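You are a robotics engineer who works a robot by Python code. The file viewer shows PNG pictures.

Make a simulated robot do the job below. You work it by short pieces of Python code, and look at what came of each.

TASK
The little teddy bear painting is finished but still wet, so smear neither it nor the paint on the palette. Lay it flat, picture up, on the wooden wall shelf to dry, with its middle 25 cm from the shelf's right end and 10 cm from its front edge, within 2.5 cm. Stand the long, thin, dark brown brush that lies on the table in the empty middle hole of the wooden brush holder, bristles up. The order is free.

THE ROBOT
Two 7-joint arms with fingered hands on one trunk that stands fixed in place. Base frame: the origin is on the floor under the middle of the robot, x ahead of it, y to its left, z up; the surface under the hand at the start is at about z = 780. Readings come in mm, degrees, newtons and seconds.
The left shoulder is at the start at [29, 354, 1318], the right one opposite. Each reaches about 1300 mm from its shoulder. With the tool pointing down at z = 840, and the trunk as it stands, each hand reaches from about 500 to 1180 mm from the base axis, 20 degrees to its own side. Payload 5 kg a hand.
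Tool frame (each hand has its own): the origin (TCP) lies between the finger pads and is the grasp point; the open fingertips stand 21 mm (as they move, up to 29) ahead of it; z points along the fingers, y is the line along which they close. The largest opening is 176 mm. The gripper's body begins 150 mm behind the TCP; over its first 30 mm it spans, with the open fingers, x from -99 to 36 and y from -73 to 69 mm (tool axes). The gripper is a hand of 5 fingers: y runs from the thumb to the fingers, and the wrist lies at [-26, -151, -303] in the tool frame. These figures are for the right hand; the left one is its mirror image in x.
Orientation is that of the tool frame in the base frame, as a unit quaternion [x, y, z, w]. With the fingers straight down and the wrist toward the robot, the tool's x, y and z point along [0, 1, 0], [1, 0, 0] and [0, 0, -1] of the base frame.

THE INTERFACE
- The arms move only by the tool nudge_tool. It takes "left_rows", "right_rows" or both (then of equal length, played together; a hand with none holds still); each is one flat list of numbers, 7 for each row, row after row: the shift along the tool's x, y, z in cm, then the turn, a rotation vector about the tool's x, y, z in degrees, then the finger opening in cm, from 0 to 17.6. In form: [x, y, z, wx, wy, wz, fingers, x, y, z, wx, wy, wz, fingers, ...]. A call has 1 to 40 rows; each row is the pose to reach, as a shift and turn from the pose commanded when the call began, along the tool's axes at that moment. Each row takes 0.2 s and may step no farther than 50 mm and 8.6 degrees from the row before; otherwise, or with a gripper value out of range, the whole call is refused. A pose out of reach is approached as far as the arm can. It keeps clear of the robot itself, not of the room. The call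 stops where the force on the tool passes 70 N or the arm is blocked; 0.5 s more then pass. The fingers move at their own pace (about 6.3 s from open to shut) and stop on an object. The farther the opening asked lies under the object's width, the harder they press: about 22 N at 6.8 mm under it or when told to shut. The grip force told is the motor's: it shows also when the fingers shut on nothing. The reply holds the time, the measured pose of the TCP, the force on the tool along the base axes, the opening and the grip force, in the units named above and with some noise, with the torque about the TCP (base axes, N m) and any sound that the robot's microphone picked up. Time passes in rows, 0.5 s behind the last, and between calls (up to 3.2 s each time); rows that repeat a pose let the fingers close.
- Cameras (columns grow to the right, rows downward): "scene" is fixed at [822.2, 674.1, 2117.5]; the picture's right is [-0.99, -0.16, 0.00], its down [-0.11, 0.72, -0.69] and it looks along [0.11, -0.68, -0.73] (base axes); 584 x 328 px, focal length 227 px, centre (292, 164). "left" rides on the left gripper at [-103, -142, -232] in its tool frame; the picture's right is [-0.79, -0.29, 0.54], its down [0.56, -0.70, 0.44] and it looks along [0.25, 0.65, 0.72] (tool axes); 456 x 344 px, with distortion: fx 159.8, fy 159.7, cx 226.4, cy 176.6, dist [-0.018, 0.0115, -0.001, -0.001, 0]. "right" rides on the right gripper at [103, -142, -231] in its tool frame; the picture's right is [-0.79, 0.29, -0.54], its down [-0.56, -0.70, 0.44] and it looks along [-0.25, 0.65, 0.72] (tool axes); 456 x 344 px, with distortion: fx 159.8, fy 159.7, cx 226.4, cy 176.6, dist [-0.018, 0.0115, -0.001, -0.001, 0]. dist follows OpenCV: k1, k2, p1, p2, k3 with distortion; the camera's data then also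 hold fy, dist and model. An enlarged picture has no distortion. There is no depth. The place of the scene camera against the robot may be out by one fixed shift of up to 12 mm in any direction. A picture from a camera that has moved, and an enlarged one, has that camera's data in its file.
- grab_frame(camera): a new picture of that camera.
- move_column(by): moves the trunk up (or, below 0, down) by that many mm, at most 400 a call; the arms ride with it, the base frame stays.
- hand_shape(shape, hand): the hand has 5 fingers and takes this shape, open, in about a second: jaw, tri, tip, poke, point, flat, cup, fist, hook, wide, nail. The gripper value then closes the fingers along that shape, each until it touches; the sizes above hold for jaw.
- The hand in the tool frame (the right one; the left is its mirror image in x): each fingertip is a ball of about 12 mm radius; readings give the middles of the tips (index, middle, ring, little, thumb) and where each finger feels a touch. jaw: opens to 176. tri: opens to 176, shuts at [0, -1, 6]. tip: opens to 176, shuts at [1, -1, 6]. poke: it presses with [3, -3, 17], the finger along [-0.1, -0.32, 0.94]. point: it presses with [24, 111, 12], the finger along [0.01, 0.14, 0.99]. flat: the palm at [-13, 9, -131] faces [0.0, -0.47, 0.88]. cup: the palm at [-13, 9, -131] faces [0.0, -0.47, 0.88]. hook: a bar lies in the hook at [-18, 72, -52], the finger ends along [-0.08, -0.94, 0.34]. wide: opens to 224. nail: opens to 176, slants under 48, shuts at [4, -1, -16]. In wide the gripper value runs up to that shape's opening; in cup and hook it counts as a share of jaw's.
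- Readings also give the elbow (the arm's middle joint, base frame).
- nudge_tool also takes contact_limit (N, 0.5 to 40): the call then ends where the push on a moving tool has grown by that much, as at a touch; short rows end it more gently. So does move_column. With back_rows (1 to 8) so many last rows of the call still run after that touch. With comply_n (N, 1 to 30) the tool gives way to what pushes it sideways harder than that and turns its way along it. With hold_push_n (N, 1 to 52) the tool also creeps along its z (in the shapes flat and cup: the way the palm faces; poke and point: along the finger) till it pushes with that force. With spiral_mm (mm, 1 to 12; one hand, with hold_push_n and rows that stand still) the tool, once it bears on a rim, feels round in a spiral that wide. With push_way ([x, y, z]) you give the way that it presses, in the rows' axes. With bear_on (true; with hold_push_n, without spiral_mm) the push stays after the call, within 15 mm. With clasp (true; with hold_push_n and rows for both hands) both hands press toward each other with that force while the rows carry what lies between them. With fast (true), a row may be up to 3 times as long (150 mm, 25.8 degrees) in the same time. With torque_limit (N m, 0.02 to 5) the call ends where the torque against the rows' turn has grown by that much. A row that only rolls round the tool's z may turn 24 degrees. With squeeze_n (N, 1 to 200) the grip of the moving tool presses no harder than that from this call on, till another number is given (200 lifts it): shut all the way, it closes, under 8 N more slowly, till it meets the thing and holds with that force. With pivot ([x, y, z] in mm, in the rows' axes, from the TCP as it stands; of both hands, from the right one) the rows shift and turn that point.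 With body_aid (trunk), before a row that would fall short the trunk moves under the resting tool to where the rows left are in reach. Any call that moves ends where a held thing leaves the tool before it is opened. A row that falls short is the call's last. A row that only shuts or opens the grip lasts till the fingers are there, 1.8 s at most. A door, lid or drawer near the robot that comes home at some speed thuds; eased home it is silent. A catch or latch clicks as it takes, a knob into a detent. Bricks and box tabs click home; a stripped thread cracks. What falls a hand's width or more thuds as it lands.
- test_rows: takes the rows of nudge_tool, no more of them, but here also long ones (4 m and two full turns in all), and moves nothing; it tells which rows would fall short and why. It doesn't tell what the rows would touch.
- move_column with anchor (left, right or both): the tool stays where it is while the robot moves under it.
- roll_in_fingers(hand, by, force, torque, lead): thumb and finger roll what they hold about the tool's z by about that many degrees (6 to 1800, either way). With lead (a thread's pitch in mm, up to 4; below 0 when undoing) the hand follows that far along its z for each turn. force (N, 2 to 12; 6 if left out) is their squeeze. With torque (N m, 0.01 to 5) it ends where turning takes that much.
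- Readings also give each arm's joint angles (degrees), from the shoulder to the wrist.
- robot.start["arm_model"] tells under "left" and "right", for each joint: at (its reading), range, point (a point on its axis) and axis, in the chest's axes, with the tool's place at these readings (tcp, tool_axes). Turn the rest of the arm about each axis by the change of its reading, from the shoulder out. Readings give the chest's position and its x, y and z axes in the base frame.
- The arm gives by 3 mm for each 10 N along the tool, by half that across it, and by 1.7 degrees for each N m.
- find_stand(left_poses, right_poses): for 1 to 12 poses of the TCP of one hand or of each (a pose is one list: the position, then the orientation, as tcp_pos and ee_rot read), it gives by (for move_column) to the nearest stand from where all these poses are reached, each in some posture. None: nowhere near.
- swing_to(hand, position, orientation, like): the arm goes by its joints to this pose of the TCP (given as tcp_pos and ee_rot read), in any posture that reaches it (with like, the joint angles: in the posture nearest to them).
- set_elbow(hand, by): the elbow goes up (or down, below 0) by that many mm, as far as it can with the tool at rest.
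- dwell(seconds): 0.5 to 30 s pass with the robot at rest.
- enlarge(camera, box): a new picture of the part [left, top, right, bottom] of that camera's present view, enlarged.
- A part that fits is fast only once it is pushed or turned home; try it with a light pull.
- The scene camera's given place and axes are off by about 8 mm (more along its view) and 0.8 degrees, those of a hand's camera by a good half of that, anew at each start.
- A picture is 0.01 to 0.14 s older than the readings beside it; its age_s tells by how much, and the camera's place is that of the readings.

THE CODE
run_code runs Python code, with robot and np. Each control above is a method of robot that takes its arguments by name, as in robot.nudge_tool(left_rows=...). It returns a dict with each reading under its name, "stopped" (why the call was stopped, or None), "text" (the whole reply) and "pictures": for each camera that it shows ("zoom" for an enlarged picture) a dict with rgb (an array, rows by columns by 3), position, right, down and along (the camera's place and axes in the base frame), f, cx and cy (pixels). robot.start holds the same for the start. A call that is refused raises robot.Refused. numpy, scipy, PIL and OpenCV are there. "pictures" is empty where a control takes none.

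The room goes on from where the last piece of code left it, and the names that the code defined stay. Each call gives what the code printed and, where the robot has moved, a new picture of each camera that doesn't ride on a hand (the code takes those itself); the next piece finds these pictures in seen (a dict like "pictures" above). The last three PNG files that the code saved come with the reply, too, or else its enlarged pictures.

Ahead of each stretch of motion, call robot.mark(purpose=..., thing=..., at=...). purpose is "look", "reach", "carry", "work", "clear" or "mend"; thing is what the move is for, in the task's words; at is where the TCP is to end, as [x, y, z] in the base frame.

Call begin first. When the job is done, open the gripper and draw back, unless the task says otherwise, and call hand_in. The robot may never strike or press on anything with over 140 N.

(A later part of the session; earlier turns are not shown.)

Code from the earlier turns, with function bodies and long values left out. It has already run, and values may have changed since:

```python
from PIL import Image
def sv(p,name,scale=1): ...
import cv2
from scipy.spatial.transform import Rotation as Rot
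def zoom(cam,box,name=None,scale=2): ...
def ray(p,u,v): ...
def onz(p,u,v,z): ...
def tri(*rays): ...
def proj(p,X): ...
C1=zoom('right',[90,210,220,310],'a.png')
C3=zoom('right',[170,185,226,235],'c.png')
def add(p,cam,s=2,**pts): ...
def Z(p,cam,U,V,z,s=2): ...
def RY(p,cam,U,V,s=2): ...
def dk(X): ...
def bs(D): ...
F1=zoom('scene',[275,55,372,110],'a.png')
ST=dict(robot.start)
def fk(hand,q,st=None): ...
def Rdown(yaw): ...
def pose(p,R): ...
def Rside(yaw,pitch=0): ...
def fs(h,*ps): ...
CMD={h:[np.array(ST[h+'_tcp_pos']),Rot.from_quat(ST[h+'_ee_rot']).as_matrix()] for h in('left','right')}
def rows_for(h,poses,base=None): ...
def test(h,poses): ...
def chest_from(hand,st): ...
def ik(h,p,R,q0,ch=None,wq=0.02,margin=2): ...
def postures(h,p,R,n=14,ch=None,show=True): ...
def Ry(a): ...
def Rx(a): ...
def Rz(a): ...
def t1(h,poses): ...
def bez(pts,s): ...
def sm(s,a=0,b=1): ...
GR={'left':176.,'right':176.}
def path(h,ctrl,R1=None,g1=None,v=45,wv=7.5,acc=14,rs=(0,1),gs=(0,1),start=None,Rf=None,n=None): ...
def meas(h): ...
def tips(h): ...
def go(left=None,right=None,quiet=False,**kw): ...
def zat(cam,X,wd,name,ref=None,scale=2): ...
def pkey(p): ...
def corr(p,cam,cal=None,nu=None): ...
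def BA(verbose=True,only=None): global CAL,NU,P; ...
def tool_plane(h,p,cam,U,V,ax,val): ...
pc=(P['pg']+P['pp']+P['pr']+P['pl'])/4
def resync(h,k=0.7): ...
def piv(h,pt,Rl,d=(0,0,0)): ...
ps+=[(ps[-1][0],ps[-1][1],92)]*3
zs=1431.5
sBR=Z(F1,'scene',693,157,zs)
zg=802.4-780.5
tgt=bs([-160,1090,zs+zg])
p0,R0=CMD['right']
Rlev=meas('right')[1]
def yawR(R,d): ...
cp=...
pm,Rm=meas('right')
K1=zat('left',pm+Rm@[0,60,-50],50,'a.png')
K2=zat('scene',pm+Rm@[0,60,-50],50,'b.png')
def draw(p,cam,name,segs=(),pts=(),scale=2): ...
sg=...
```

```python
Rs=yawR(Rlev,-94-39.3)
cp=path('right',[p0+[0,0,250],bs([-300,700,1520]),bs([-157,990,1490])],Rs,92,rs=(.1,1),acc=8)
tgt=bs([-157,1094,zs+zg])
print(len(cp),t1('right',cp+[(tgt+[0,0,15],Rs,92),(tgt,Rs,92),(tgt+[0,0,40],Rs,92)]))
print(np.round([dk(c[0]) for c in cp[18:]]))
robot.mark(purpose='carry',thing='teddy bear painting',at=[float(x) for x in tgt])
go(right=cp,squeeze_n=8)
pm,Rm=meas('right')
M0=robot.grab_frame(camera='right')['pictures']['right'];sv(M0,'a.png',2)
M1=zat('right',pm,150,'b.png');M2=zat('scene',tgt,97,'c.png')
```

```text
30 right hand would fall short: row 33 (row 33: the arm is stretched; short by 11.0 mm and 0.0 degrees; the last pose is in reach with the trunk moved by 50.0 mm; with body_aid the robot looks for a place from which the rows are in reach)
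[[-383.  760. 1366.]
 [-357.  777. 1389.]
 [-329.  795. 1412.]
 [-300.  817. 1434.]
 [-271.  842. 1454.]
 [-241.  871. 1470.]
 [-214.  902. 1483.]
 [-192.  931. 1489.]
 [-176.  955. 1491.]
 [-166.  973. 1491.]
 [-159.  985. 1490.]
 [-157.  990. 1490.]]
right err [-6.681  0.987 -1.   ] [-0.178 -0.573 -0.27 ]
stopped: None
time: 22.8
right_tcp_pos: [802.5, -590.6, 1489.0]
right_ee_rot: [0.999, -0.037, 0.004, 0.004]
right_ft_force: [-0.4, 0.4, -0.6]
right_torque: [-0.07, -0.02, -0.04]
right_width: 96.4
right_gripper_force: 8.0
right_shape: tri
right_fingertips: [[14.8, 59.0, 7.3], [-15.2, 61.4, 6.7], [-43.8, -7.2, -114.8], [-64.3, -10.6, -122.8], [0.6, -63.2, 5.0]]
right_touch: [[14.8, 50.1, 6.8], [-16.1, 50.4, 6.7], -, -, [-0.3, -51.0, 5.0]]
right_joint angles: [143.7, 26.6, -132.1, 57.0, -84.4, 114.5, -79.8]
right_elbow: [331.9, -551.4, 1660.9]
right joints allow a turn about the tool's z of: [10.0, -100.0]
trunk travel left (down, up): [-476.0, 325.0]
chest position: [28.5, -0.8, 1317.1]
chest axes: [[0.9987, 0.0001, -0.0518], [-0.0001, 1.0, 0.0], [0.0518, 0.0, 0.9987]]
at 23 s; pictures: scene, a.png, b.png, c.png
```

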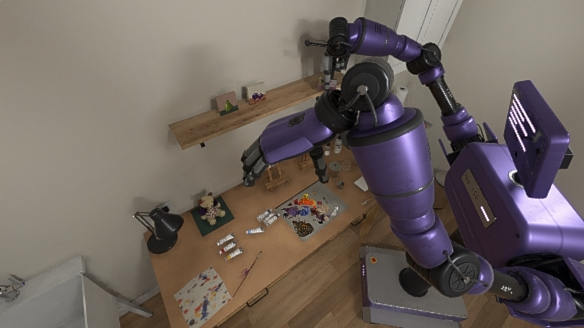

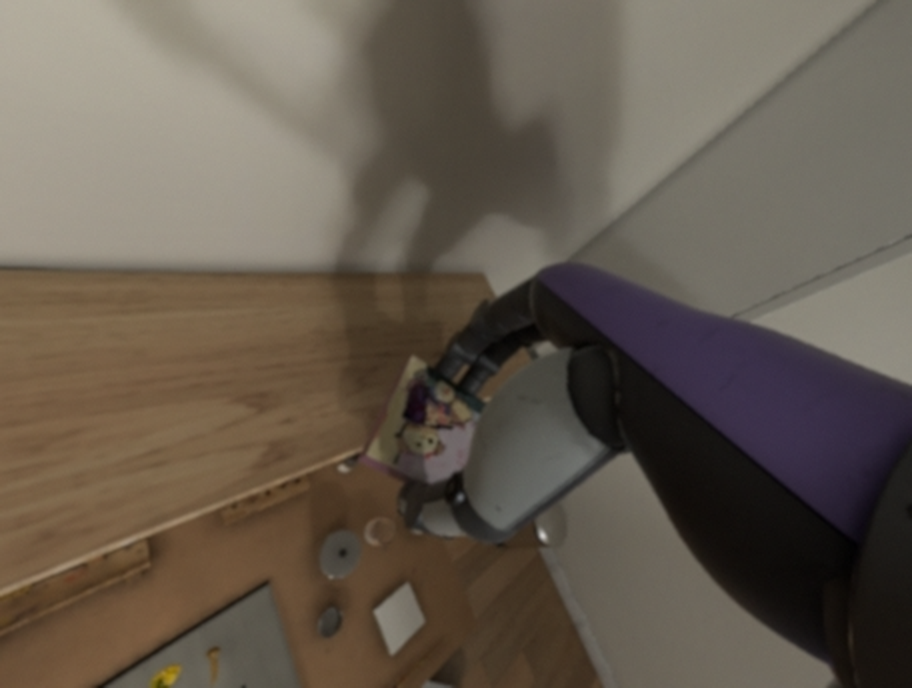

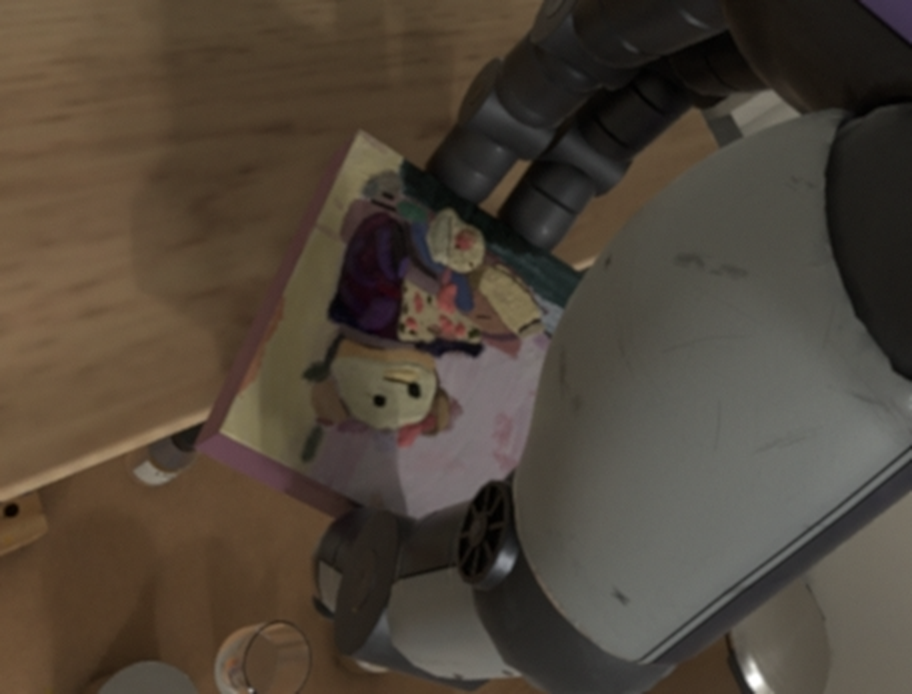

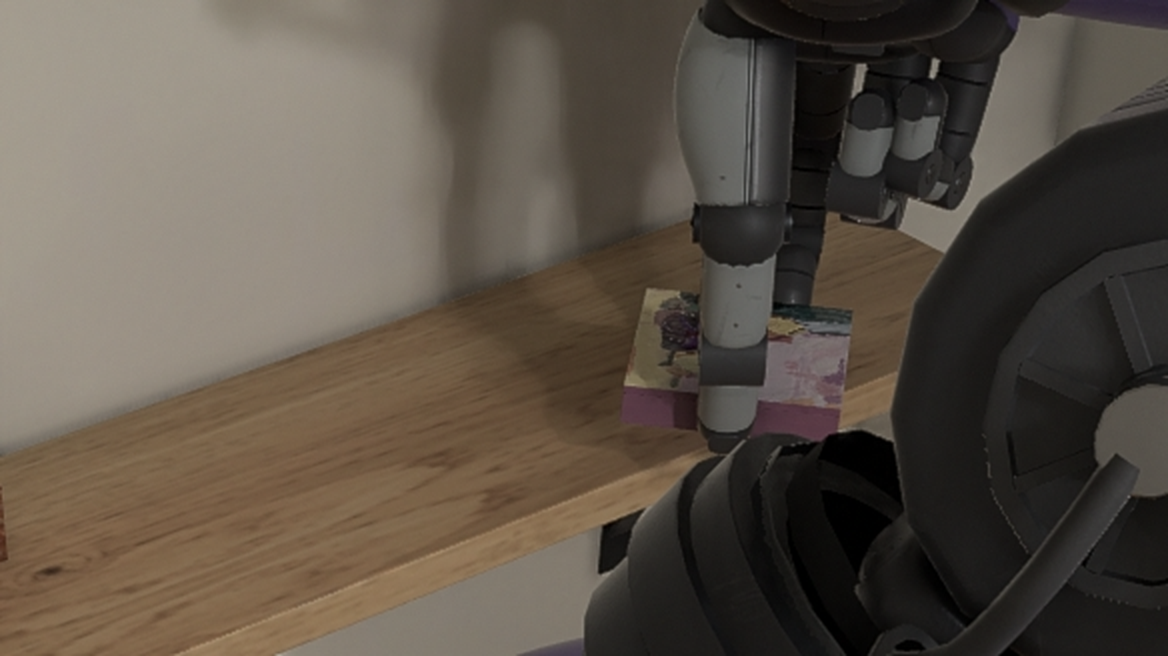

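```python
M3=zoom('right',[215,125,291,182],'a.png')
M4=zoom('right',[0,120,200,300],'b.png')
M5=zoom('right',[100,220,230,330],'c.png')
```

```text
at 23 s; pictures: a.png, b.png, c.png
```

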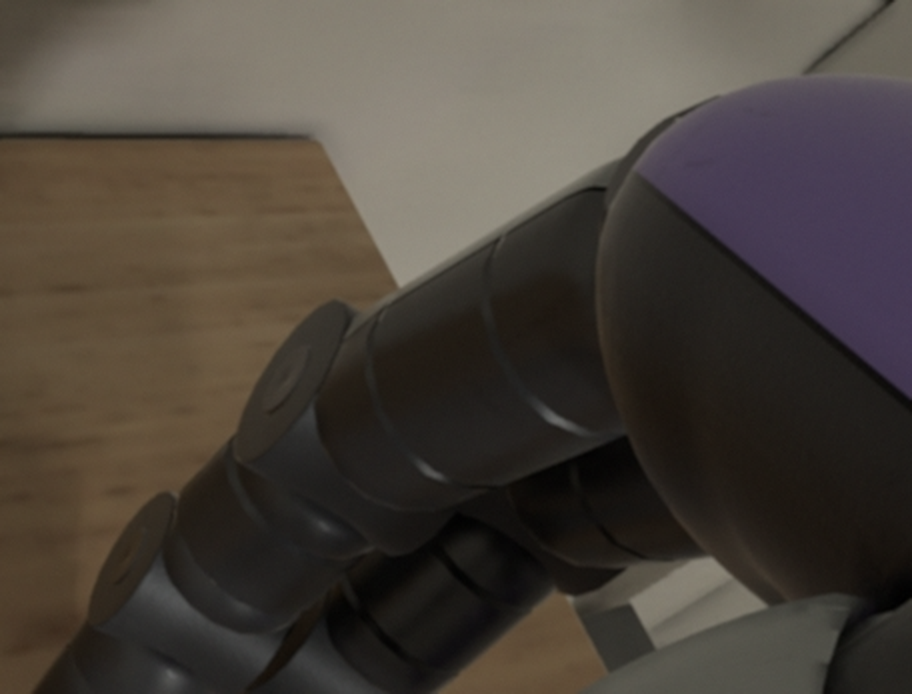

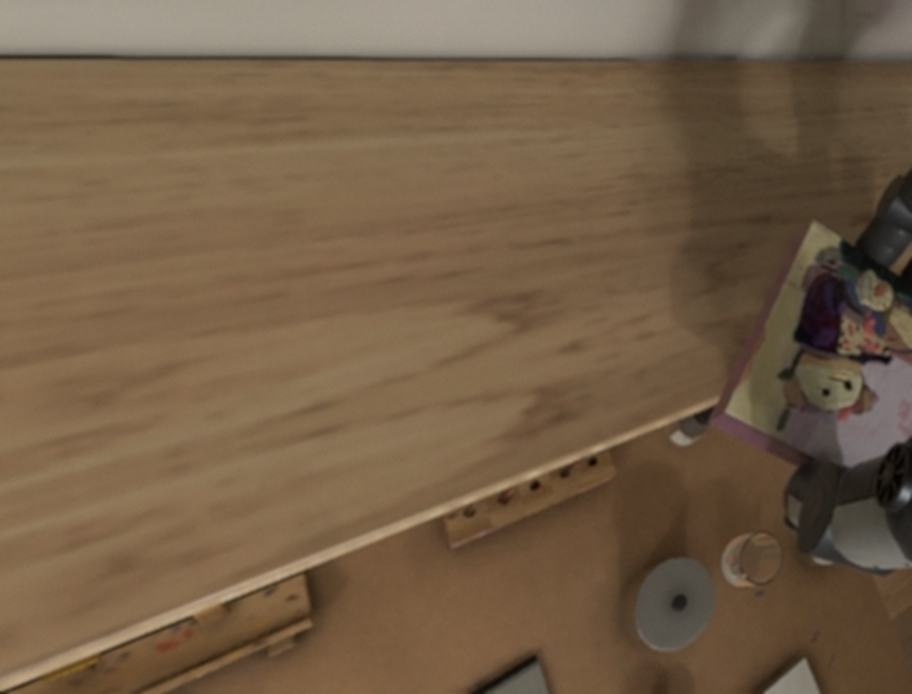

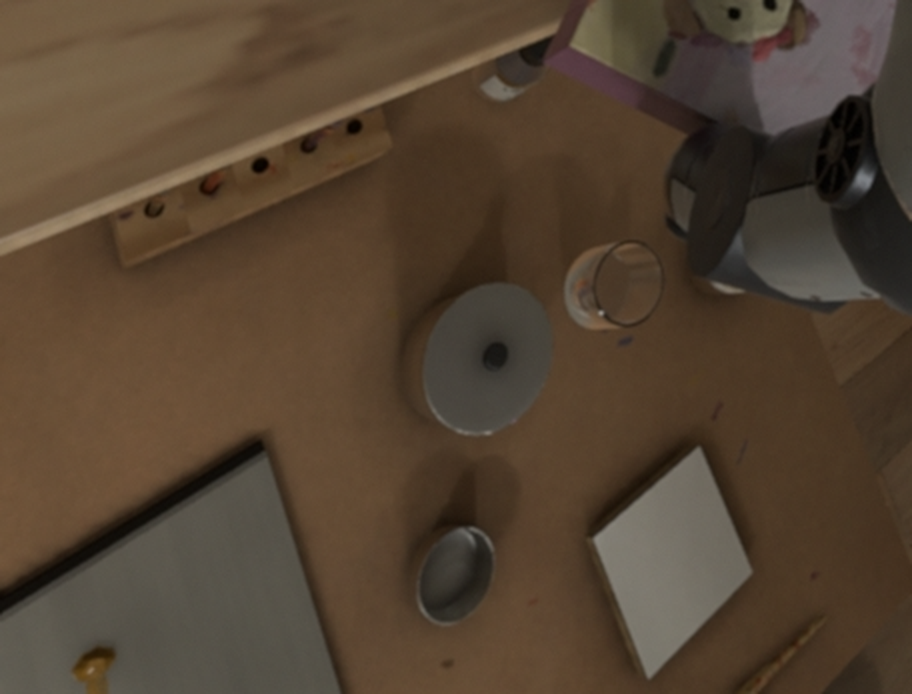

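```python
add(M3,'right',sBR=(317,139));add(F1,'scene',sBR=(693,157))
add(M5,'right',h1=(154,208),h2=(209,186),h3=(260,165),h4=(309,145),h5=(354,126),knob=(496,356),wcan=(592,539),wcan2=(649,679),wcan3=(700,447),wcan4=(752,571))
add(C3,'right',h4=(447,413),h5=(466,473));add(C1,'right',wcan3=(429,414),wcan4=(288,486))
add(M1,'right',ql=(360,131),qr=(220,433),qrb=(197,447));add(M2,'scene',ql=(647,289),qr=(624,385),qrb=(622,422))
EXTRA=[lambda X:[(X[a][2]-X['knot'][2])/1.0 for a in('sBR','sBL','sFL')],lambda X:(X['spot'][2]-780.4)/.7,lambda X:[(X[a][2]-X['h3'][2])/.3 for a in('h1','h2','h4','h5')]]
BA(only=['sBR','sBL','sFL','h1','h2','h3','h4','h5','ql','qr','qrb','spot','bend','bfer','btip','wcan','wcan3','knob'])
zs=P['sBR'][2]
print('right edge',dk(Z(M3,'right',399,287,zs)),dk(Z(M3,'right',606,668,zs)))
print('back',dk(Z(M4,'right',100,58,zs)),dk(Z(M4,'right',700,60,zs)))
print('front',dk(Z(M5,'right',0,238,zs)),dk(Z(M5,'right',540,27,zs)),dk(Z(M5,'right',0,254,zs-20)))
pm,Rm=meas('right');print('tcp',dk(pm))
zt=(P['ql'][2]+P['qr'][2])/2
cs=[Z(M2,'scene',U,V,zt) for U,V in((647,289),(624,385),(841,406),(853,310))]
print([Rm.T@(c-pm) for c in cs],Rm.T@(np.mean(cs,0)-pm))
```

```text
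[[ 5.874  0.312 15.439  0.23   0.35   0.052]
 [ 0.153 -1.737 -1.333  0.205  0.274 -0.152]
 [ 3.911 -2.852  3.591  0.089  0.378 -0.062]]
[[ 0.108  0.058  0.107  0.035  0.043  0.027]
 [-0.046  0.004 -0.008  0.003 -0.012  0.021]
 [ 0.053 -0.07  -0.022  0.028  0.053 -0.046]
 [-0.063 -0.21   0.073  0.036 -0.082 -0.064]
 [ 0.087  0.045 -0.106 -0.058  0.093  0.026]]
sBR [ 777.2 -914.3 1430.6] [  93.2 1196.4] [0.3, 0.6]
sBL [1550.4 -138.6 1430.8] [-1002.   1191.1] [1.0, 0.2, 0.5]
sFL [1412.    -0.9 1430.5] [-1000.9   995.9] [1.1, 0.4, 0.9]
h1 [ 921.9 -549.4  850.7] [-266.7 1039.5] [0.2, 0.2, 0.1]
h2 [ 899.1 -571.8  850.7] [-234.7 1039.3] [0.4, 0.3, 0.3]
h3 [ 876.4 -594.6  850.7] [-202.6 1039.6] [0.2, 0.4, 0.3]
h4 [ 853.9 -617.4  850.7] [-170.6 1039.8] [0.3, 0.3]
h5 [ 831.4 -640.   850.7] [-138.7 1040. ] [0.1, 0.1]
ql [ 851.2 -639.7 1490.1] [-152.9 1053.7] [0.2, 0.3]
qr [ 855.1 -539.4 1490.4] [-226.4  985.4] [0.1, 0.1]
qrb [ 854.6 -540.5 1471.3] [-225.3  985.7] [0.0, 0.0]
spot [1135.5  256.3  780.4] [-986.1  618.6] [0.3, 0.0, 0.2, 0.1]
bend [1161.   400.5  782.6] [-1105.9   534.3] [0.6, 0.7, 0.8, 0.8]
bfer [1089.5  192.1  784.6] [-908.2  631.7] [0.6, 0.5, 1.4, 0.5]
btip [1074.1  145.1  785.2] [-864.2  654.2] [0.7, 0.5, 0.9]
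wcan [ 523.9 -449.6  800.1] [-54.8 688.2] [0.5, 1.1, 1.2]
wcan3 [ 456.2 -524.1  801.7] [ 45.8 693.3] [0.0, 0.0]
knob [ 671.3 -530.6  882.3] [-102.1  849.5] [0.3, 0.4, 0.3]
right edge [  94.039 1146.582 1430.613] [  94.796 1027.901 1430.613]
back [-375.232 1194.363 1430.613] [-139.689 1195.842 1430.613]
front [-329.023  998.13  1430.613] [-207.813  998.375 1430.613] [-330.071  996.919 1410.613]
tcp [-152.956  984.591 1489.   ]
[array([52.323, 44.776, -0.464]), array([ 48.837, -54.682,  -1.259]), array([-52.068, -51.172,  -2.068]), array([-48.692,  46.143,  -1.291])] [ 0.1   -3.734 -1.27 ]
at 23 s; pictures: none, as the robot has not moved
```

```python
tgt=bs([-155.0,1096,1430.6+21.5])
robot.mark(purpose='carry',thing='teddy bear painting',at=[float(x) for x in tgt])
r=robot.move_column(by=60,anchor='right');ST.update(r);print(r['text'])
for h in('left','right'): CMD[h]=list(meas(h))
print(dk(CMD['right'][0]),Rot.from_matrix(CMD['right'][1]@Rs.T).as_rotvec(degrees=True))
pp1=path('right',[tgt+[0,0,36],tgt+[0,0,8]],Rs,92,v=25,acc=7)
print(len(pp1),t1('right',pp1+[(tgt,Rs,92),(tgt+[0,0,45],Rs,92)]))
print(t1('left',[([1110,255,875],Rdown(-18.8),30),([1110,255,770],Rdown(-18.8),30)]))
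```

```text
time: 24.4
left_tcp_pos: [891.2, 233.9, 1663.3]
left_ee_rot: [0.706, 0.708, -0.001, -0.002]
left_ft_force: [0.0, 0.5, -0.5]
left_torque: [0.08, 0.13, 0.0]
left_width: 175.6
left_gripper_force: 0.1
left_shape: jaw
left_fingertips: [[-10.7, 99.7, 5.7], [19.1, 100.4, 7.1], [48.5, 100.8, -0.7], [74.2, 98.1, -32.4], [-0.2, -101.2, 4.4]]
left_joint angles: [112.8, 2.4, -23.2, 44.2, 25.2, -114.6, 15.5]
left_elbow: [479.3, 361.1, 1588.9]
right_tcp_pos: [800.8, -590.0, 1487.3]
right_ee_rot: [0.999, -0.036, 0.002, 0.001]
right_ft_force: [-0.1, 0.4, -0.4]
right_torque: [0.05, 0.02, 0.01]
right_width: 96.5
right_gripper_force: 7.8
right_shape: tri
right_fingertips: [[14.8, 59.0, 7.3], [-15.2, 61.4, 6.7], [-43.8, -7.2, -114.8], [-64.3, -10.6, -122.8], [0.6, -63.2, 5.0]]
right_touch: [[14.7, 50.2, 7.0], [-16.6, 50.8, 7.1], -, -, [0.1, -50.8, 4.8]]
right_joint angles: [141.7, 29.6, -132.7, 64.5, -83.6, 111.6, -73.8]
right_elbow: [328.3, -579.7, 1704.1]
trunk travel left (down, up): [-536.0, 265.0]
chest position: [25.2, 0.1, 1376.1]
chest axes: [[0.9994, 0.0, -0.0354], [0.0, 1.0, 0.0001], [0.0354, -0.0001, 0.9994]]
[-152.173  982.967 1487.3  ] [ 0.174 -0.355 -0.156]
9 every row is in reach
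left hand would fall short: row 1, 2 (row 1: the arm is stretched; short by 15.0 mm and 0.0 degrees; the last pose is in reach with the trunk moved by -100.0 mm; with body_aid the robot looks for a place from which the rows are in reach)
at 24 s; pictures: scene
```

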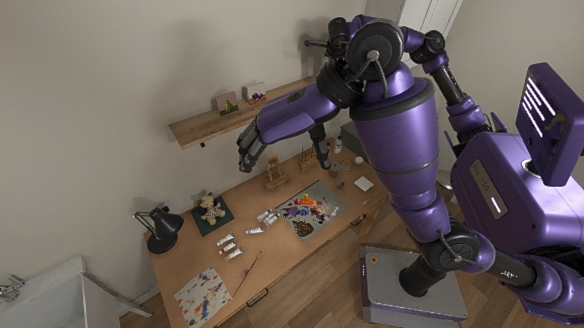

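```python
tgt=bs([-155.0,1095,1430.6+21.5])
pp1=path('right',[tgt+[0,0,36],tgt+[0,0,8]],Rs,92,v=25,acc=7)
go(right=pp1)
pm,Rm=meas('right');print(dk(pm))
N0=robot.grab_frame(camera='right')['pictures']['right'];sv(N0,'a.png',2)
N1=zat('right',pm,170,'b.png');N2=zat('scene',tgt,97,'c.png')
```

```text
right err [-0.873 -0.623  1.8  ] [-0.146  0.343 -0.272]
stopped: None
time: 26.7
right_tcp_pos: [880.9, -668.1, 1461.9]
right_ee_rot: [0.999, -0.037, -0.004, 0.004]
right_ft_force: [0.8, 0.5, -1.1]
right_torque: [-0.03, 0.03, 0.0]
right_width: 96.5
right_gripper_force: 8.1
right_shape: tri
right_fingertips: [[14.8, 59.0, 7.3], [-15.2, 61.4, 6.7], [-43.8, -7.2, -114.8], [-64.3, -10.6, -122.8], [0.6, -63.2, 5.0]]
right_touch: [[15.9, 49.0, 6.8], [-16.0, 50.9, 6.8], -, -, [-0.3, -50.3, 5.3]]
right_joint angles: [130.0, 25.7, -130.2, 41.6, -90.8, 107.4, -88.4]
right_elbow: [401.4, -544.4, 1648.2]
right joints allow a turn about the tool's z of: [10.0, -90.0]
trunk travel left (down, up): [-536.0, 265.0]
chest position: [25.0, 1.2, 1377.6]
chest axes: [[0.9994, 0.0001, -0.0346], [-0.0001, 1.0, 0.0], [0.0346, 0.0, 0.9994]]
[-153.942 1094.826 1461.9  ]
at 27 s; pictures: scene, a.png, b.png, c.png
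```

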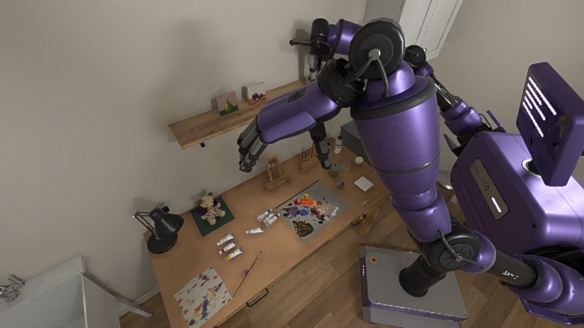

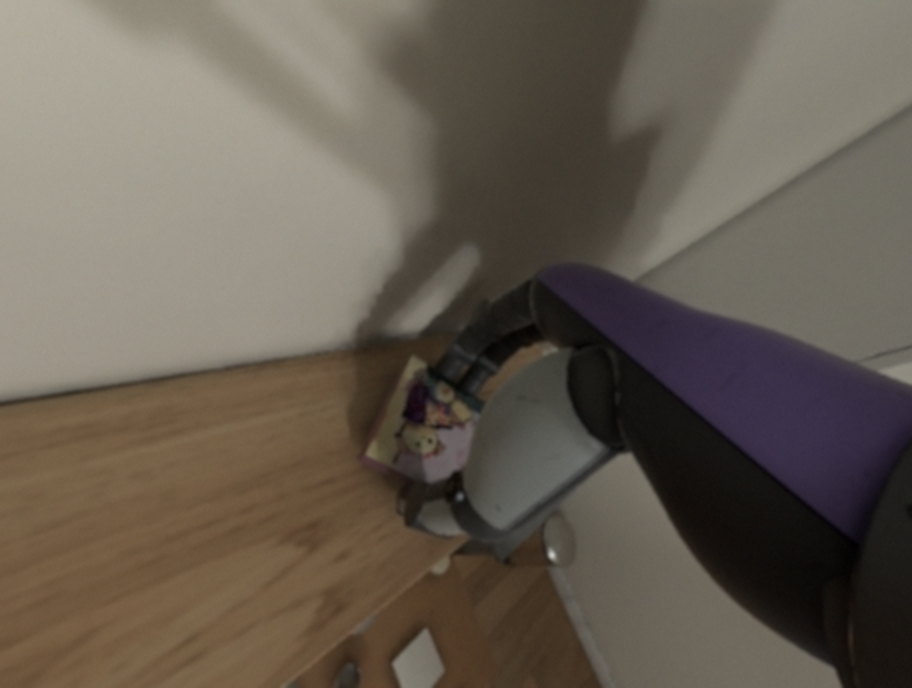

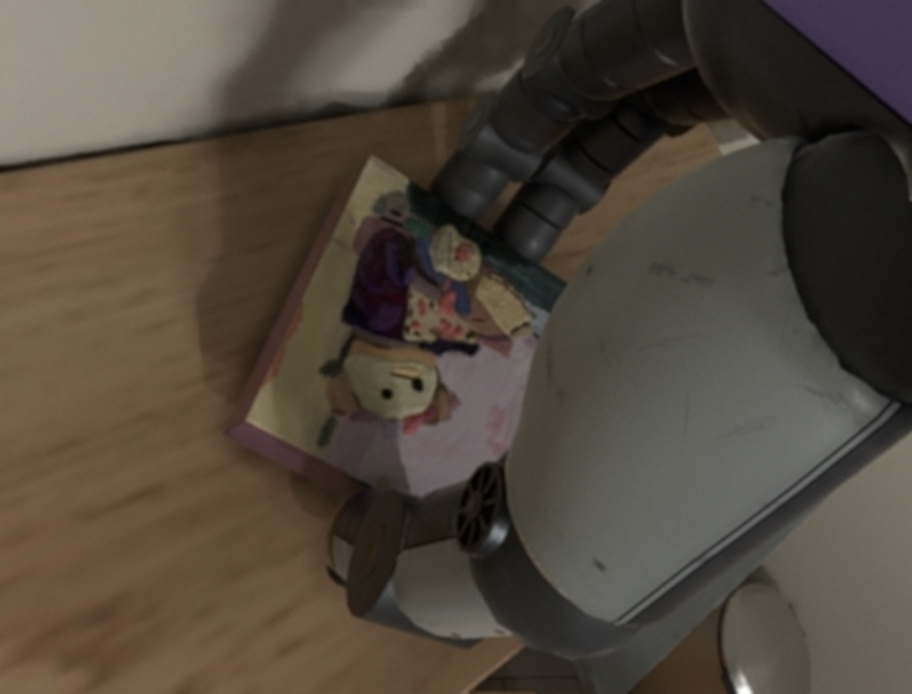

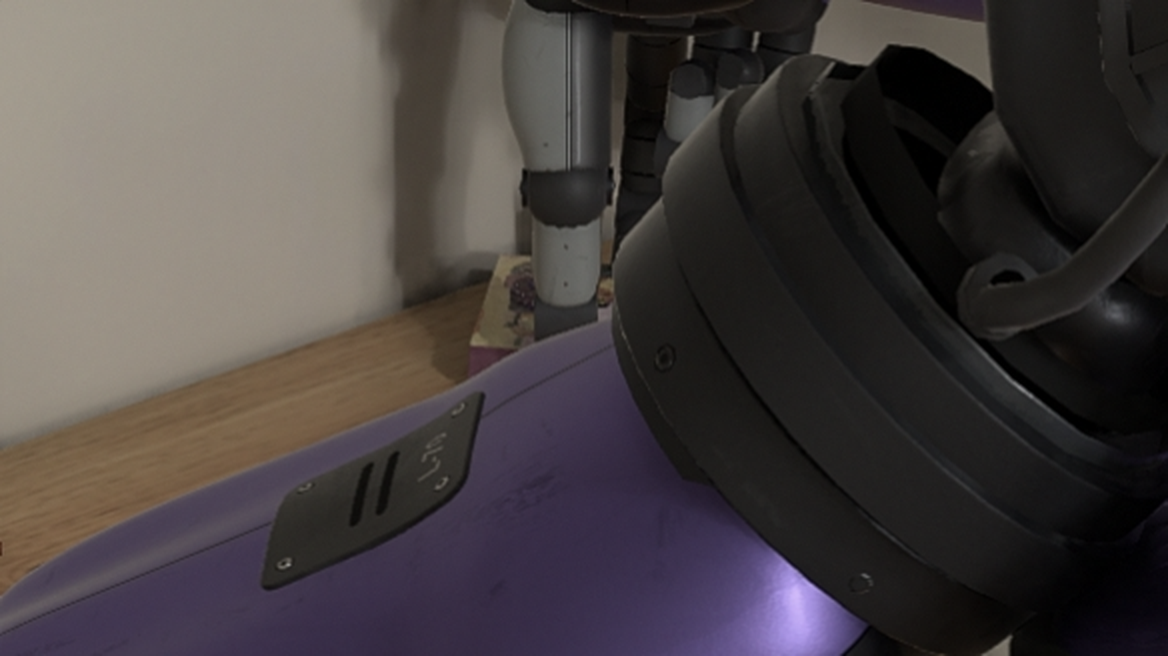

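```python
print('edges',dk(Z(N1,'right',10,171,zs)),dk(Z(N1,'right',470,686,zs)),dk(Z(N1,'right',716,140,zs)))
ps=[(tgt+[0,0,dz],Rs,92) for dz in [6,4,2.5]+list(np.arange(1.5,-8,-.8))]
go(right=ps,contact_limit=3.5)
pm,Rm=meas('right');print(dk(pm))
N1=zat('right',pm,170,'b.png')
```

```text
edges [-256.945 1194.516 1430.613] [-176.343  998.042 1430.613] [  95.486 1144.934 1430.613]
right err [ 0.527 -1.023  7.1  ] [-0.031  0.34  -0.272]
stopped: stopped in row 12 (right hand): the force on the tool changed by as much as was asked; the commanded pose now lies on the row's line, as far along as the tool got
time: 29.6
right_tcp_pos: [882.3, -668.5, 1451.9]
right_ee_rot: [0.999, -0.037, -0.004, 0.003]
right_ft_force: [1.4, 0.5, -1.2]
right_torque: [-0.01, -0.03, -0.03]
right_width: 96.5
right_gripper_force: 8.1
right_shape: tri
right_fingertips: [[14.8, 59.0, 7.3], [-15.2, 61.4, 6.7], [-43.8, -7.2, -114.8], [-64.3, -10.6, -122.8], [0.6, -63.2, 5.0]]
right_touch: [[14.4, 51.2, 7.1], [-15.7, 50.5, 7.1], -, -, [1.2, -52.1, 5.9]]
right_joint angles: [130.0, 26.5, -130.1, 43.4, -90.9, 107.1, -87.1]
right_elbow: [399.8, -553.2, 1647.2]
right joints allow a turn about the tool's z of: [10.0, -90.0]
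trunk travel left (down, up): [-536.0, 265.0]
chest position: [25.3, 1.3, 1377.5]
chest axes: [[0.9994, 0.0, -0.0348], [0.0, 1.0, 0.0], [0.0348, 0.0, 0.9994]]
stopped in row 12 (right hand): the force on the tool changed by as much as was asked; the commanded pose now lies on the row's line, as far along as the tool got
[-154.653 1096.097 1451.9  ]
at 30 s; pictures: scene, b.png
```

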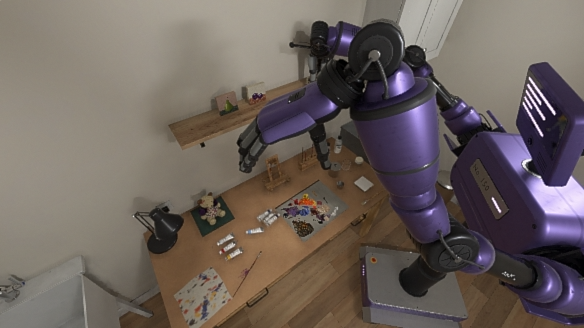

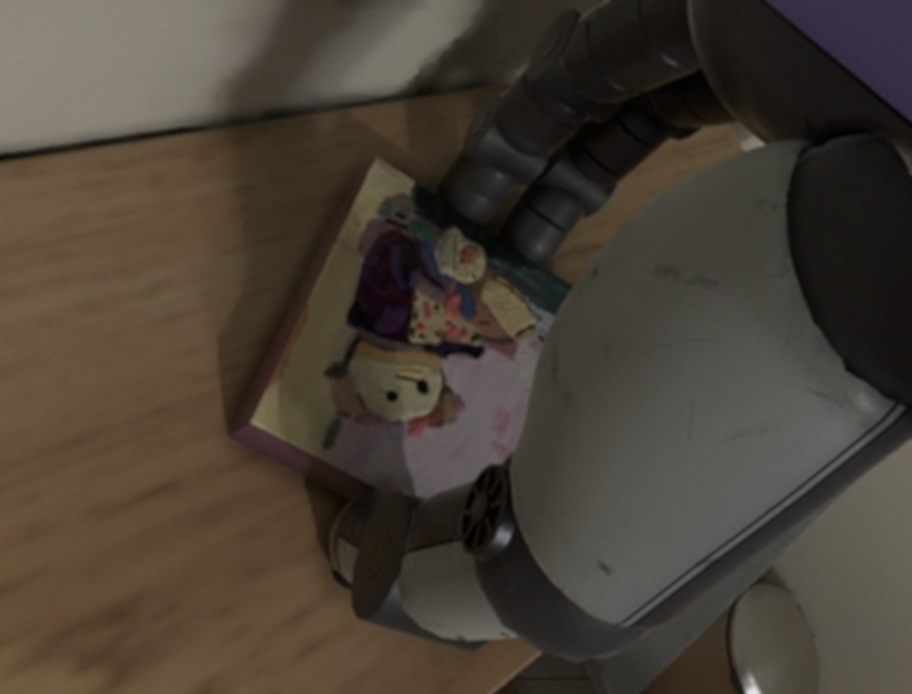

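```python
p,R=CMD['right']
robot.mark(purpose='clear',thing='teddy bear painting',at=[float(x) for x in p+[0,0,42]])
ps=[(p,R,111),(p+[0,0,1],R,111)]+[(p+[0,0,dz],R,111) for dz in (5,13,25,36,42)]
print(t1('right',ps))
go(right=ps)
pm,Rm=meas('right');print(dk(pm))
N3=zat('right',tgt,170,'b.png')
```

```text
every row is in reach
right err [-1.2  0.1 -1.2] [ 0.118  0.11  -0.115]
stopped: None
time: 32.8
right_tcp_pos: [881.1, -668.4, 1492.7]
right_ee_rot: [0.999, -0.038, -0.005, 0.002]
right_ft_force: [-0.6, -0.7, 0.4]
right_torque: [0.09, 0.01, 0.01]
right_width: 110.6
right_gripper_force: 0.0
right_shape: tri
right_fingertips: [[14.5, 68.0, 7.6], [-14.6, 67.5, 6.5], [-42.8, -13.5, -96.7], [-63.3, -15.6, -108.9], [-0.4, -69.5, 5.0]]
right_joint angles: [129.6, 22.9, -130.0, 34.7, -91.4, 108.6, -93.2]
right_elbow: [407.4, -525.4, 1653.0]
right joints allow a turn about the tool's z of: [0.0, -90.0]
trunk travel left (down, up): [-536.0, 265.0]
chest position: [25.3, 1.2, 1377.6]
chest axes: [[0.9994, 0.0, -0.0348], [0.0, 1.0, 0.0001], [0.0348, -0.0001, 0.9994]]
[-153.872 1095.18  1492.7  ]
at 33 s; pictures: scene, b.png
```

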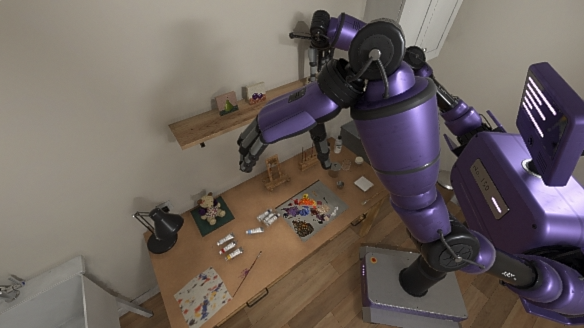

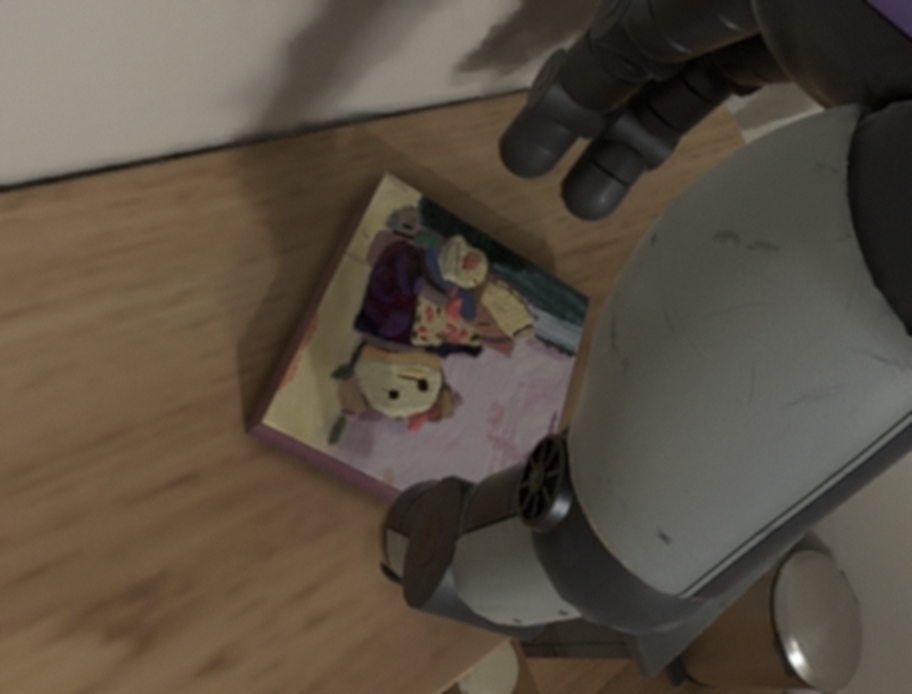

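```python
cs=[Z(N3,'right',U,V,zs+18.3) for U,V in((388,173),(262,420),(589,297))];print('painting centre',dk((cs[1]+cs[2])/2))
resync('right',.5)
p,R=CMD['right']
pe=bs([-240,850,1480])
ps=path('right',[bs([-165,1000,1497]),bs([-195,920,1495]),pe],Rdown(-72),111,acc=14,rs=(.15,1))
print(len(ps),t1('right',ps))
robot.mark(purpose='clear',thing='teddy bear painting',at=[float(x) for x in pe])
go(right=ps)
O1=zat('right',tgt,200,'a.png')
bdir=(P['btip']-P['bend']);bdir[2]=0;bdir/=np.linalg.norm(bdir)
bp=P['bend']+158*bdir
robot.mark(purpose='reach',thing='dark brown brush',at=[float(bp[0]),float(bp[1]),840.0])
r=robot.move_column(by=-160);ST.update(r);print(r['text'])
r=robot.hand_shape(shape='nail',hand='left');ST.update(r)
r=robot.hand_shape(shape='tip',hand='right');ST.update(r);print(r['text'])
for h in('left','right'): CMD[h]=list(meas(h));GR[h]=min(176,ST[h+'_width'])
```

```text
painting centre [-155.324 1094.854 1448.913]
9 every row is in reach
right err [ 0.724 -0.425 -1.4  ] [-0.512 -0.429 -0.281]
stopped: None
time: 35.0
right_tcp_pos: [770.1, -434.2, 1478.6]
right_ee_rot: [0.988, 0.154, 0.003, 0.005]
right_ft_force: [0.9, -0.1, -0.2]
right_torque: [-0.03, 0.05, 0.02]
right_width: 110.6
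right_gripper_force: 0.0
right_shape: tri
right_fingertips: [[14.5, 68.0, 7.6], [-14.6, 67.5, 6.5], [-42.8, -13.5, -96.7], [-63.3, -15.6, -108.9], [-0.4, -69.5, 5.0]]
right_joint angles: [142.6, 31.0, -120.5, 83.3, -85.0, 109.2, -73.2]
right_elbow: [315.5, -584.4, 1714.7]
right joints allow a turn about the tool's z of: [40.0, -90.0]
trunk travel left (down, up): [-536.0, 265.0]
chest position: [25.1, -0.4, 1379.8]
chest axes: [[0.9994, 0.0, -0.0345], [0.0, 1.0, -0.0001], [0.0345, 0.0001, 0.9994]]
time: 37.5
left_tcp_pos: [889.7, 233.8, 1507.7]
left_ee_rot: [0.706, 0.709, 0.003, 0.001]
left_ft_force: [-2.2, -0.6, 0.4]
left_torque: [0.04, -0.33, 0.05]
left_width: 175.6
left_gripper_force: 0.1
left_shape: jaw
left_fingertips: [[-10.7, 99.7, 5.7], [19.1, 100.4, 7.1], [48.5, 100.8, -0.7], [74.2, 98.1, -32.4], [-0.2, -101.2, 4.4]]
left_joint angles: [114.6, 1.3, -18.8, 48.3, 20.4, -117.6, 14.6]
left_elbow: [499.7, 355.6, 1422.2]
right_tcp_pos: [768.6, -434.1, 1320.6]
right_ee_rot: [0.988, 0.155, 0.005, 0.002]
right_ft_force: [-0.8, -0.5, 0.1]
right_torque: [-0.02, -0.12, -0.02]
right_width: 110.6
right_gripper_force: 0.0
right_shape: tri
right_fingertips: [[14.5, 68.0, 7.6], [-15.4, 67.3, 7.1], [-42.8, -13.5, -96.7], [-63.3, -15.6, -108.9], [-0.4, -69.5, 5.0]]
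right_joint angles: [140.7, 34.6, -109.6, 85.3, -90.7, 116.2, -72.1]
right_elbow: [347.9, -611.0, 1517.4]
trunk travel left (down, up): [-376.0, 425.0]
chest position: [37.7, -0.3, 1218.8]
chest axes: [[0.9954, 0.0, -0.0961], [0.0, 1.0, 0.0001], [0.0961, -0.0001, 0.9954]]
time: 39.3
left_tcp_pos: [890.8, 234.4, 1504.9]
left_ee_rot: [0.706, 0.708, 0.002, -0.001]
left_ft_force: [-0.2, 0.3, -0.5]
left_torque: [-0.04, 0.0, -0.03]
left_width: 176.1
left_gripper_force: 0.1
left_shape: nail
left_fingertips: [[0.7, 99.1, 5.0], [15.1, -5.8, -81.8], [43.3, -11.1, -96.8], [63.3, -14.4, -107.0], [-0.6, -102.2, 4.4]]
left_joint angles: [114.5, 1.4, -18.8, 48.4, 20.4, -117.6, 14.6]
left_elbow: [499.0, 354.3, 1420.3]
right_tcp_pos: [768.6, -434.1, 1318.7]
right_ee_rot: [0.988, 0.155, 0.002, 0.002]
right_ft_force: [-0.6, 0.8, 0.5]
right_torque: [0.0, 0.01, -0.01]
right_width: 168.2
right_gripper_force: 0.1
right_shape: tip
right_fingertips: [[-0.4, 99.7, 5.0], [-15.7, -7.1, -74.6], [-42.8, -13.5, -96.7], [-63.3, -15.6, -108.9], [0.1, -98.6, 4.0]]
right_joint angles: [140.6, 34.6, -109.6, 85.2, -90.6, 116.3, -72.1]
right_elbow: [350.3, -608.6, 1518.2]
trunk travel left (down, up): [-376.0, 425.0]
chest position: [39.2, 1.4, 1219.4]
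chest axes: [[0.9953, 0.0, -0.0973], [0.0, 1.0, 0.0], [0.0973, 0.0, 0.9953]]
at 39 s; pictures: scene, a.png
```

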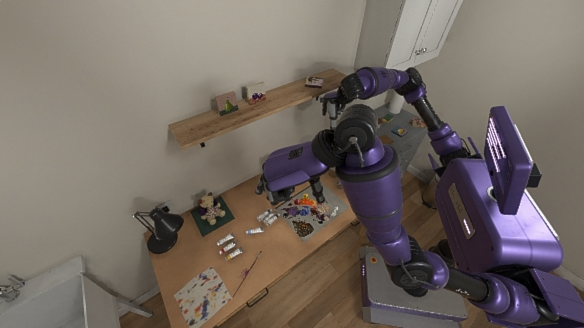

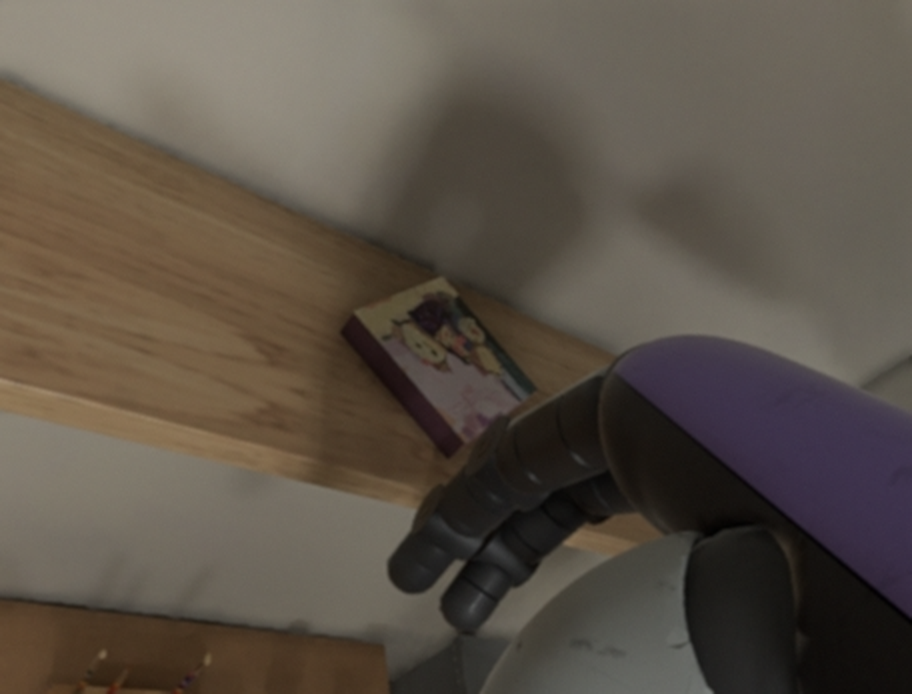

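```python
Q1=zat('right',P['h3']+[0,0,80],100,'a.png')
Q2=zat('scene',tgt,60,'b.png')
Q3=zat('left',bp,100,'c.png')
byaw=np.degrees(np.arctan2(-bdir[1],-bdir[0]))-90;print(bp,byaw)
Rb=Rdown(byaw)
Hp=np.array([965,85,1000.])
for th in (-70,-85,-100):
    print(th,t1('left',[([bp[0],bp[1],830],Rb,18),([bp[0],bp[1],775],Rb,18),([bp[0],bp[1],900],Rb,18),(Hp,Rside(th),0),(Hp-120*Rside(th)[:,2],Rside(th),50)]))
for yaw in (-25,-10,5):
    print(yaw,t1('right',[([890,-60,1140],Rdown(yaw),40),(Hp+[0,0,140],Rdown(yaw),40),(Hp+[0,0,70],Rdown(yaw),40),(bs([-203,900,1110]),Rdown(-45),0),(P['h3']+[0,0,260],Rdown(-45),0),(P['h3']+[0,0,160],Rdown(-45),0)]))
```

```text
[1110.113  250.915  782.612] -18.797512149346275
-70 every row is in reach
-85 every row is in reach
-100 every row is in reach
-25 every row is in reach
-10 every row is in reach
5 every row is in reach
at 42 s; pictures: scene, a.png, b.png, c.png
```

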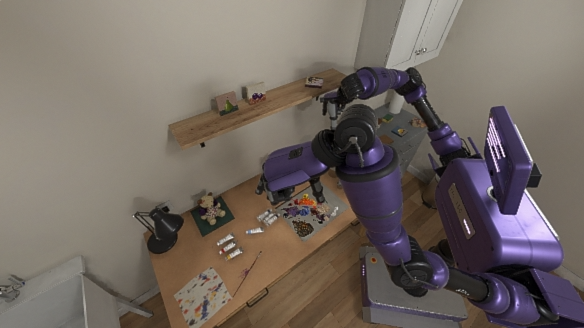

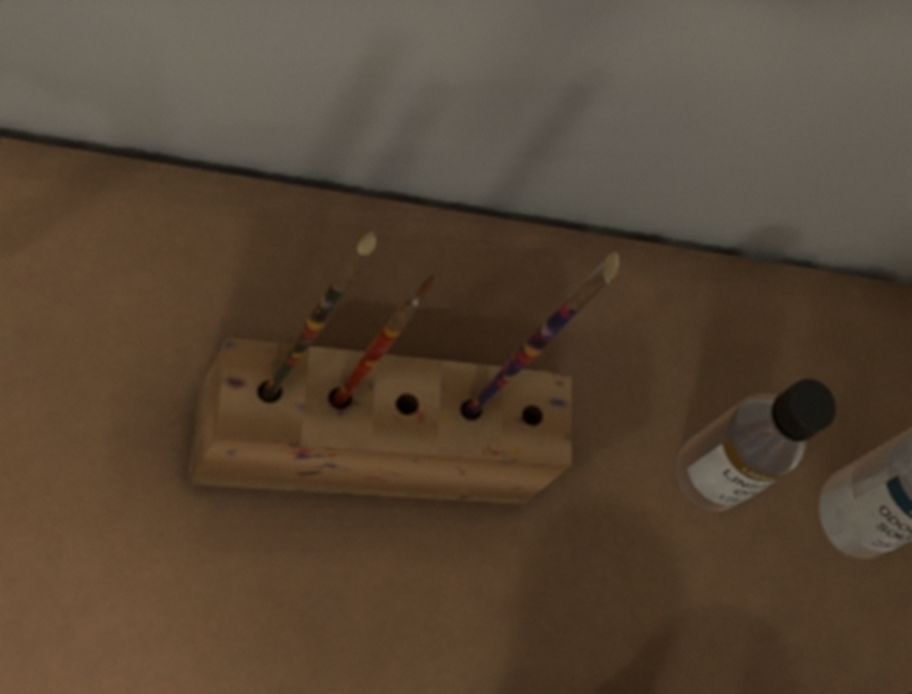

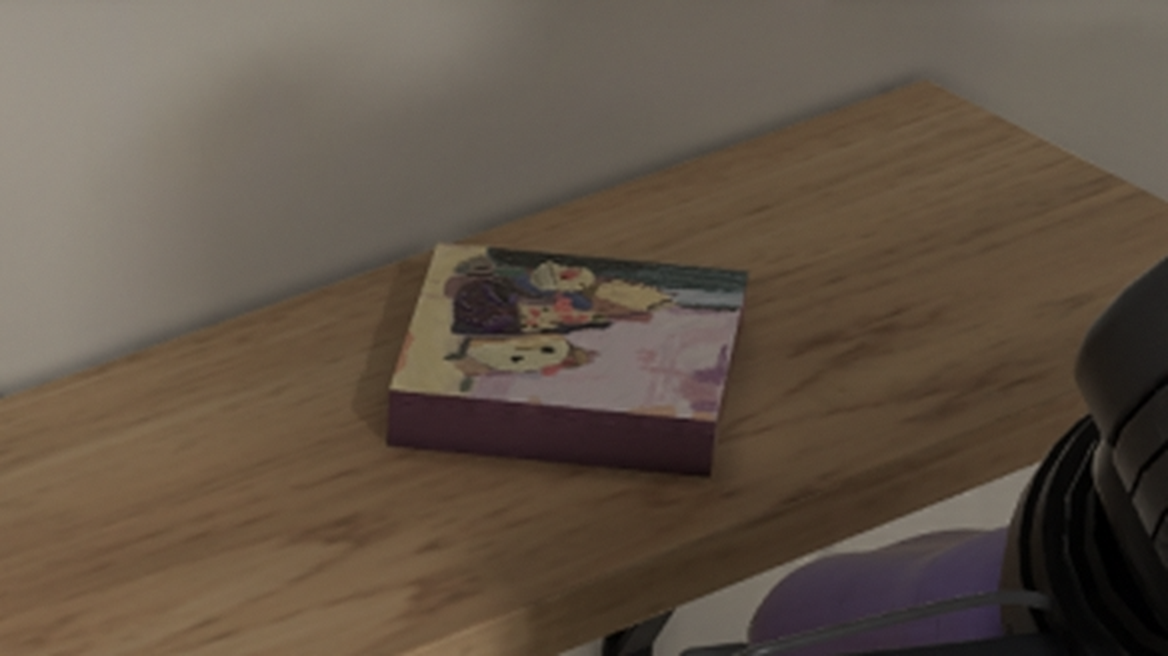

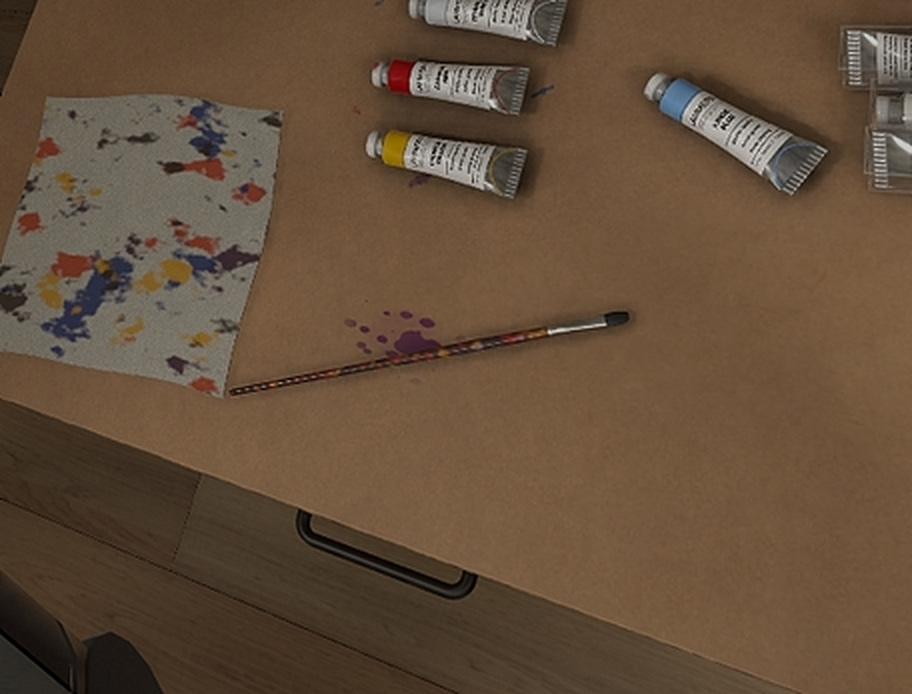

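```python
cs=[Z(Q2,'scene',U,V,zs+18.3) for U,V in((437,243),(391,389),(716,420),(749,271))]
print('painting',dk(np.mean(cs,0)),'corner',dk(Z(Q2,'scene',925,80,zs)),'front',dk(Z(Q2,'scene',400,655,zs)))
add(Q1,'right',h1=(270,391),h2=(340,398),h3=(407,404),h4=(471,409),h5=(532,415),t1=(373,233),t2=(433,276),t4=(617,254))
add(C3,'right',t1=(539,116),t2=(533,201),t4=(622,301))
add(Q3,'left',bend=(229,393),btip=(629,317),bfer=(548,331),spot=(427,322),spot2=(406,316),spot3=(381,340),spot4=(363,331),rag=(282,112))
def both(fl,fr):
    n=max(len(fl(None)),len(fr(None)));return fl(n),fr(n)
pl_,pr_=both(lambda n:path('left',[[1060,245,1150],[bp[0],bp[1],950],[bp[0],bp[1],812]],Rb,18,v=30,acc=10,gs=(0,.05),n=n),
             lambda n:path('right',[[880,-70,1150]],Rdown(-15),45,v=30,acc=10,gs=(0,.6),n=n))
print(len(pl_),robot.test_rows(left_rows=rows_for('left',pl_),right_rows=rows_for('right',pr_))['text'].split('\n')[0])
robot.mark(purpose='reach',thing='dark brown brush',at=[float(bp[0]),float(bp[1]),812.0])
go(left=pl_,right=pr_)
R0_=robot.grab_frame(camera='left')['pictures']['left'];sv(R0_,'a.png',2)
R1_=zat('left',bp+[0,0,15],100,'b.png');R2_=zat('right',bp+[0,0,15],76,'c.png')
```

```text
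painting [-153.421 1097.562 1448.913] corner [  94.069 1196.313 1430.613] front [-300.595  998.715 1430.613]
28 every row is in reach
left err [-3.113  0.985 -3.9  ] [0.186 0.133 0.153]
right err [-1.7  0.7  0.3] [-0.07   0.091  0.137]
stopped: None
time: 50.4
left_tcp_pos: [1107.0, 251.9, 808.1]
left_ee_rot: [0.812, 0.583, 0.0, -0.002]
left_ft_force: [0.0, -1.2, -2.6]
left_torque: [0.07, 0.01, 0.01]
left_width: 18.5
left_gripper_force: 0.0
left_shape: nail
left_fingertips: [[-8.3, 21.3, -13.9], [18.7, -7.2, -83.4], [43.4, -13.0, -96.4], [64.3, -15.7, -107.8], [-2.6, -22.4, -17.0]]
left_joint angles: [74.9, 12.9, -45.7, 42.6, 47.4, -61.9, -0.6]
left_elbow: [512.1, 441.4, 1074.5]
right_tcp_pos: [878.3, -69.3, 1150.3]
right_ee_rot: [0.793, 0.61, -0.001, 0.0]
right_ft_force: [-0.7, 1.3, 0.9]
right_torque: [-0.07, -0.07, -0.02]
right_width: 48.4
right_gripper_force: 0.0
right_shape: tip
right_fingertips: [[3.0, 34.3, 5.8], [-16.6, -7.7, -81.9], [-42.8, -13.5, -96.7], [-64.6, -15.3, -108.6], [-0.4, -35.7, 5.4]]
right_joint angles: [129.5, 14.1, -111.1, 82.9, -92.7, 76.6, -98.0]
right_elbow: [454.3, -440.6, 1488.0]
left joints allow a turn about the tool's z of: [10.0, -60.0]
right joints allow a turn about the tool's z of: [70.0, -60.0]
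trunk travel left (down, up): [-376.0, 425.0]
chest position: [39.3, 1.6, 1219.6]
chest axes: [[0.9953, 0.0, -0.0973], [0.0, 1.0, -0.0002], [0.0973, 0.0002, 0.9953]]
at 50 s; pictures: scene, a.png, b.png, c.png
```

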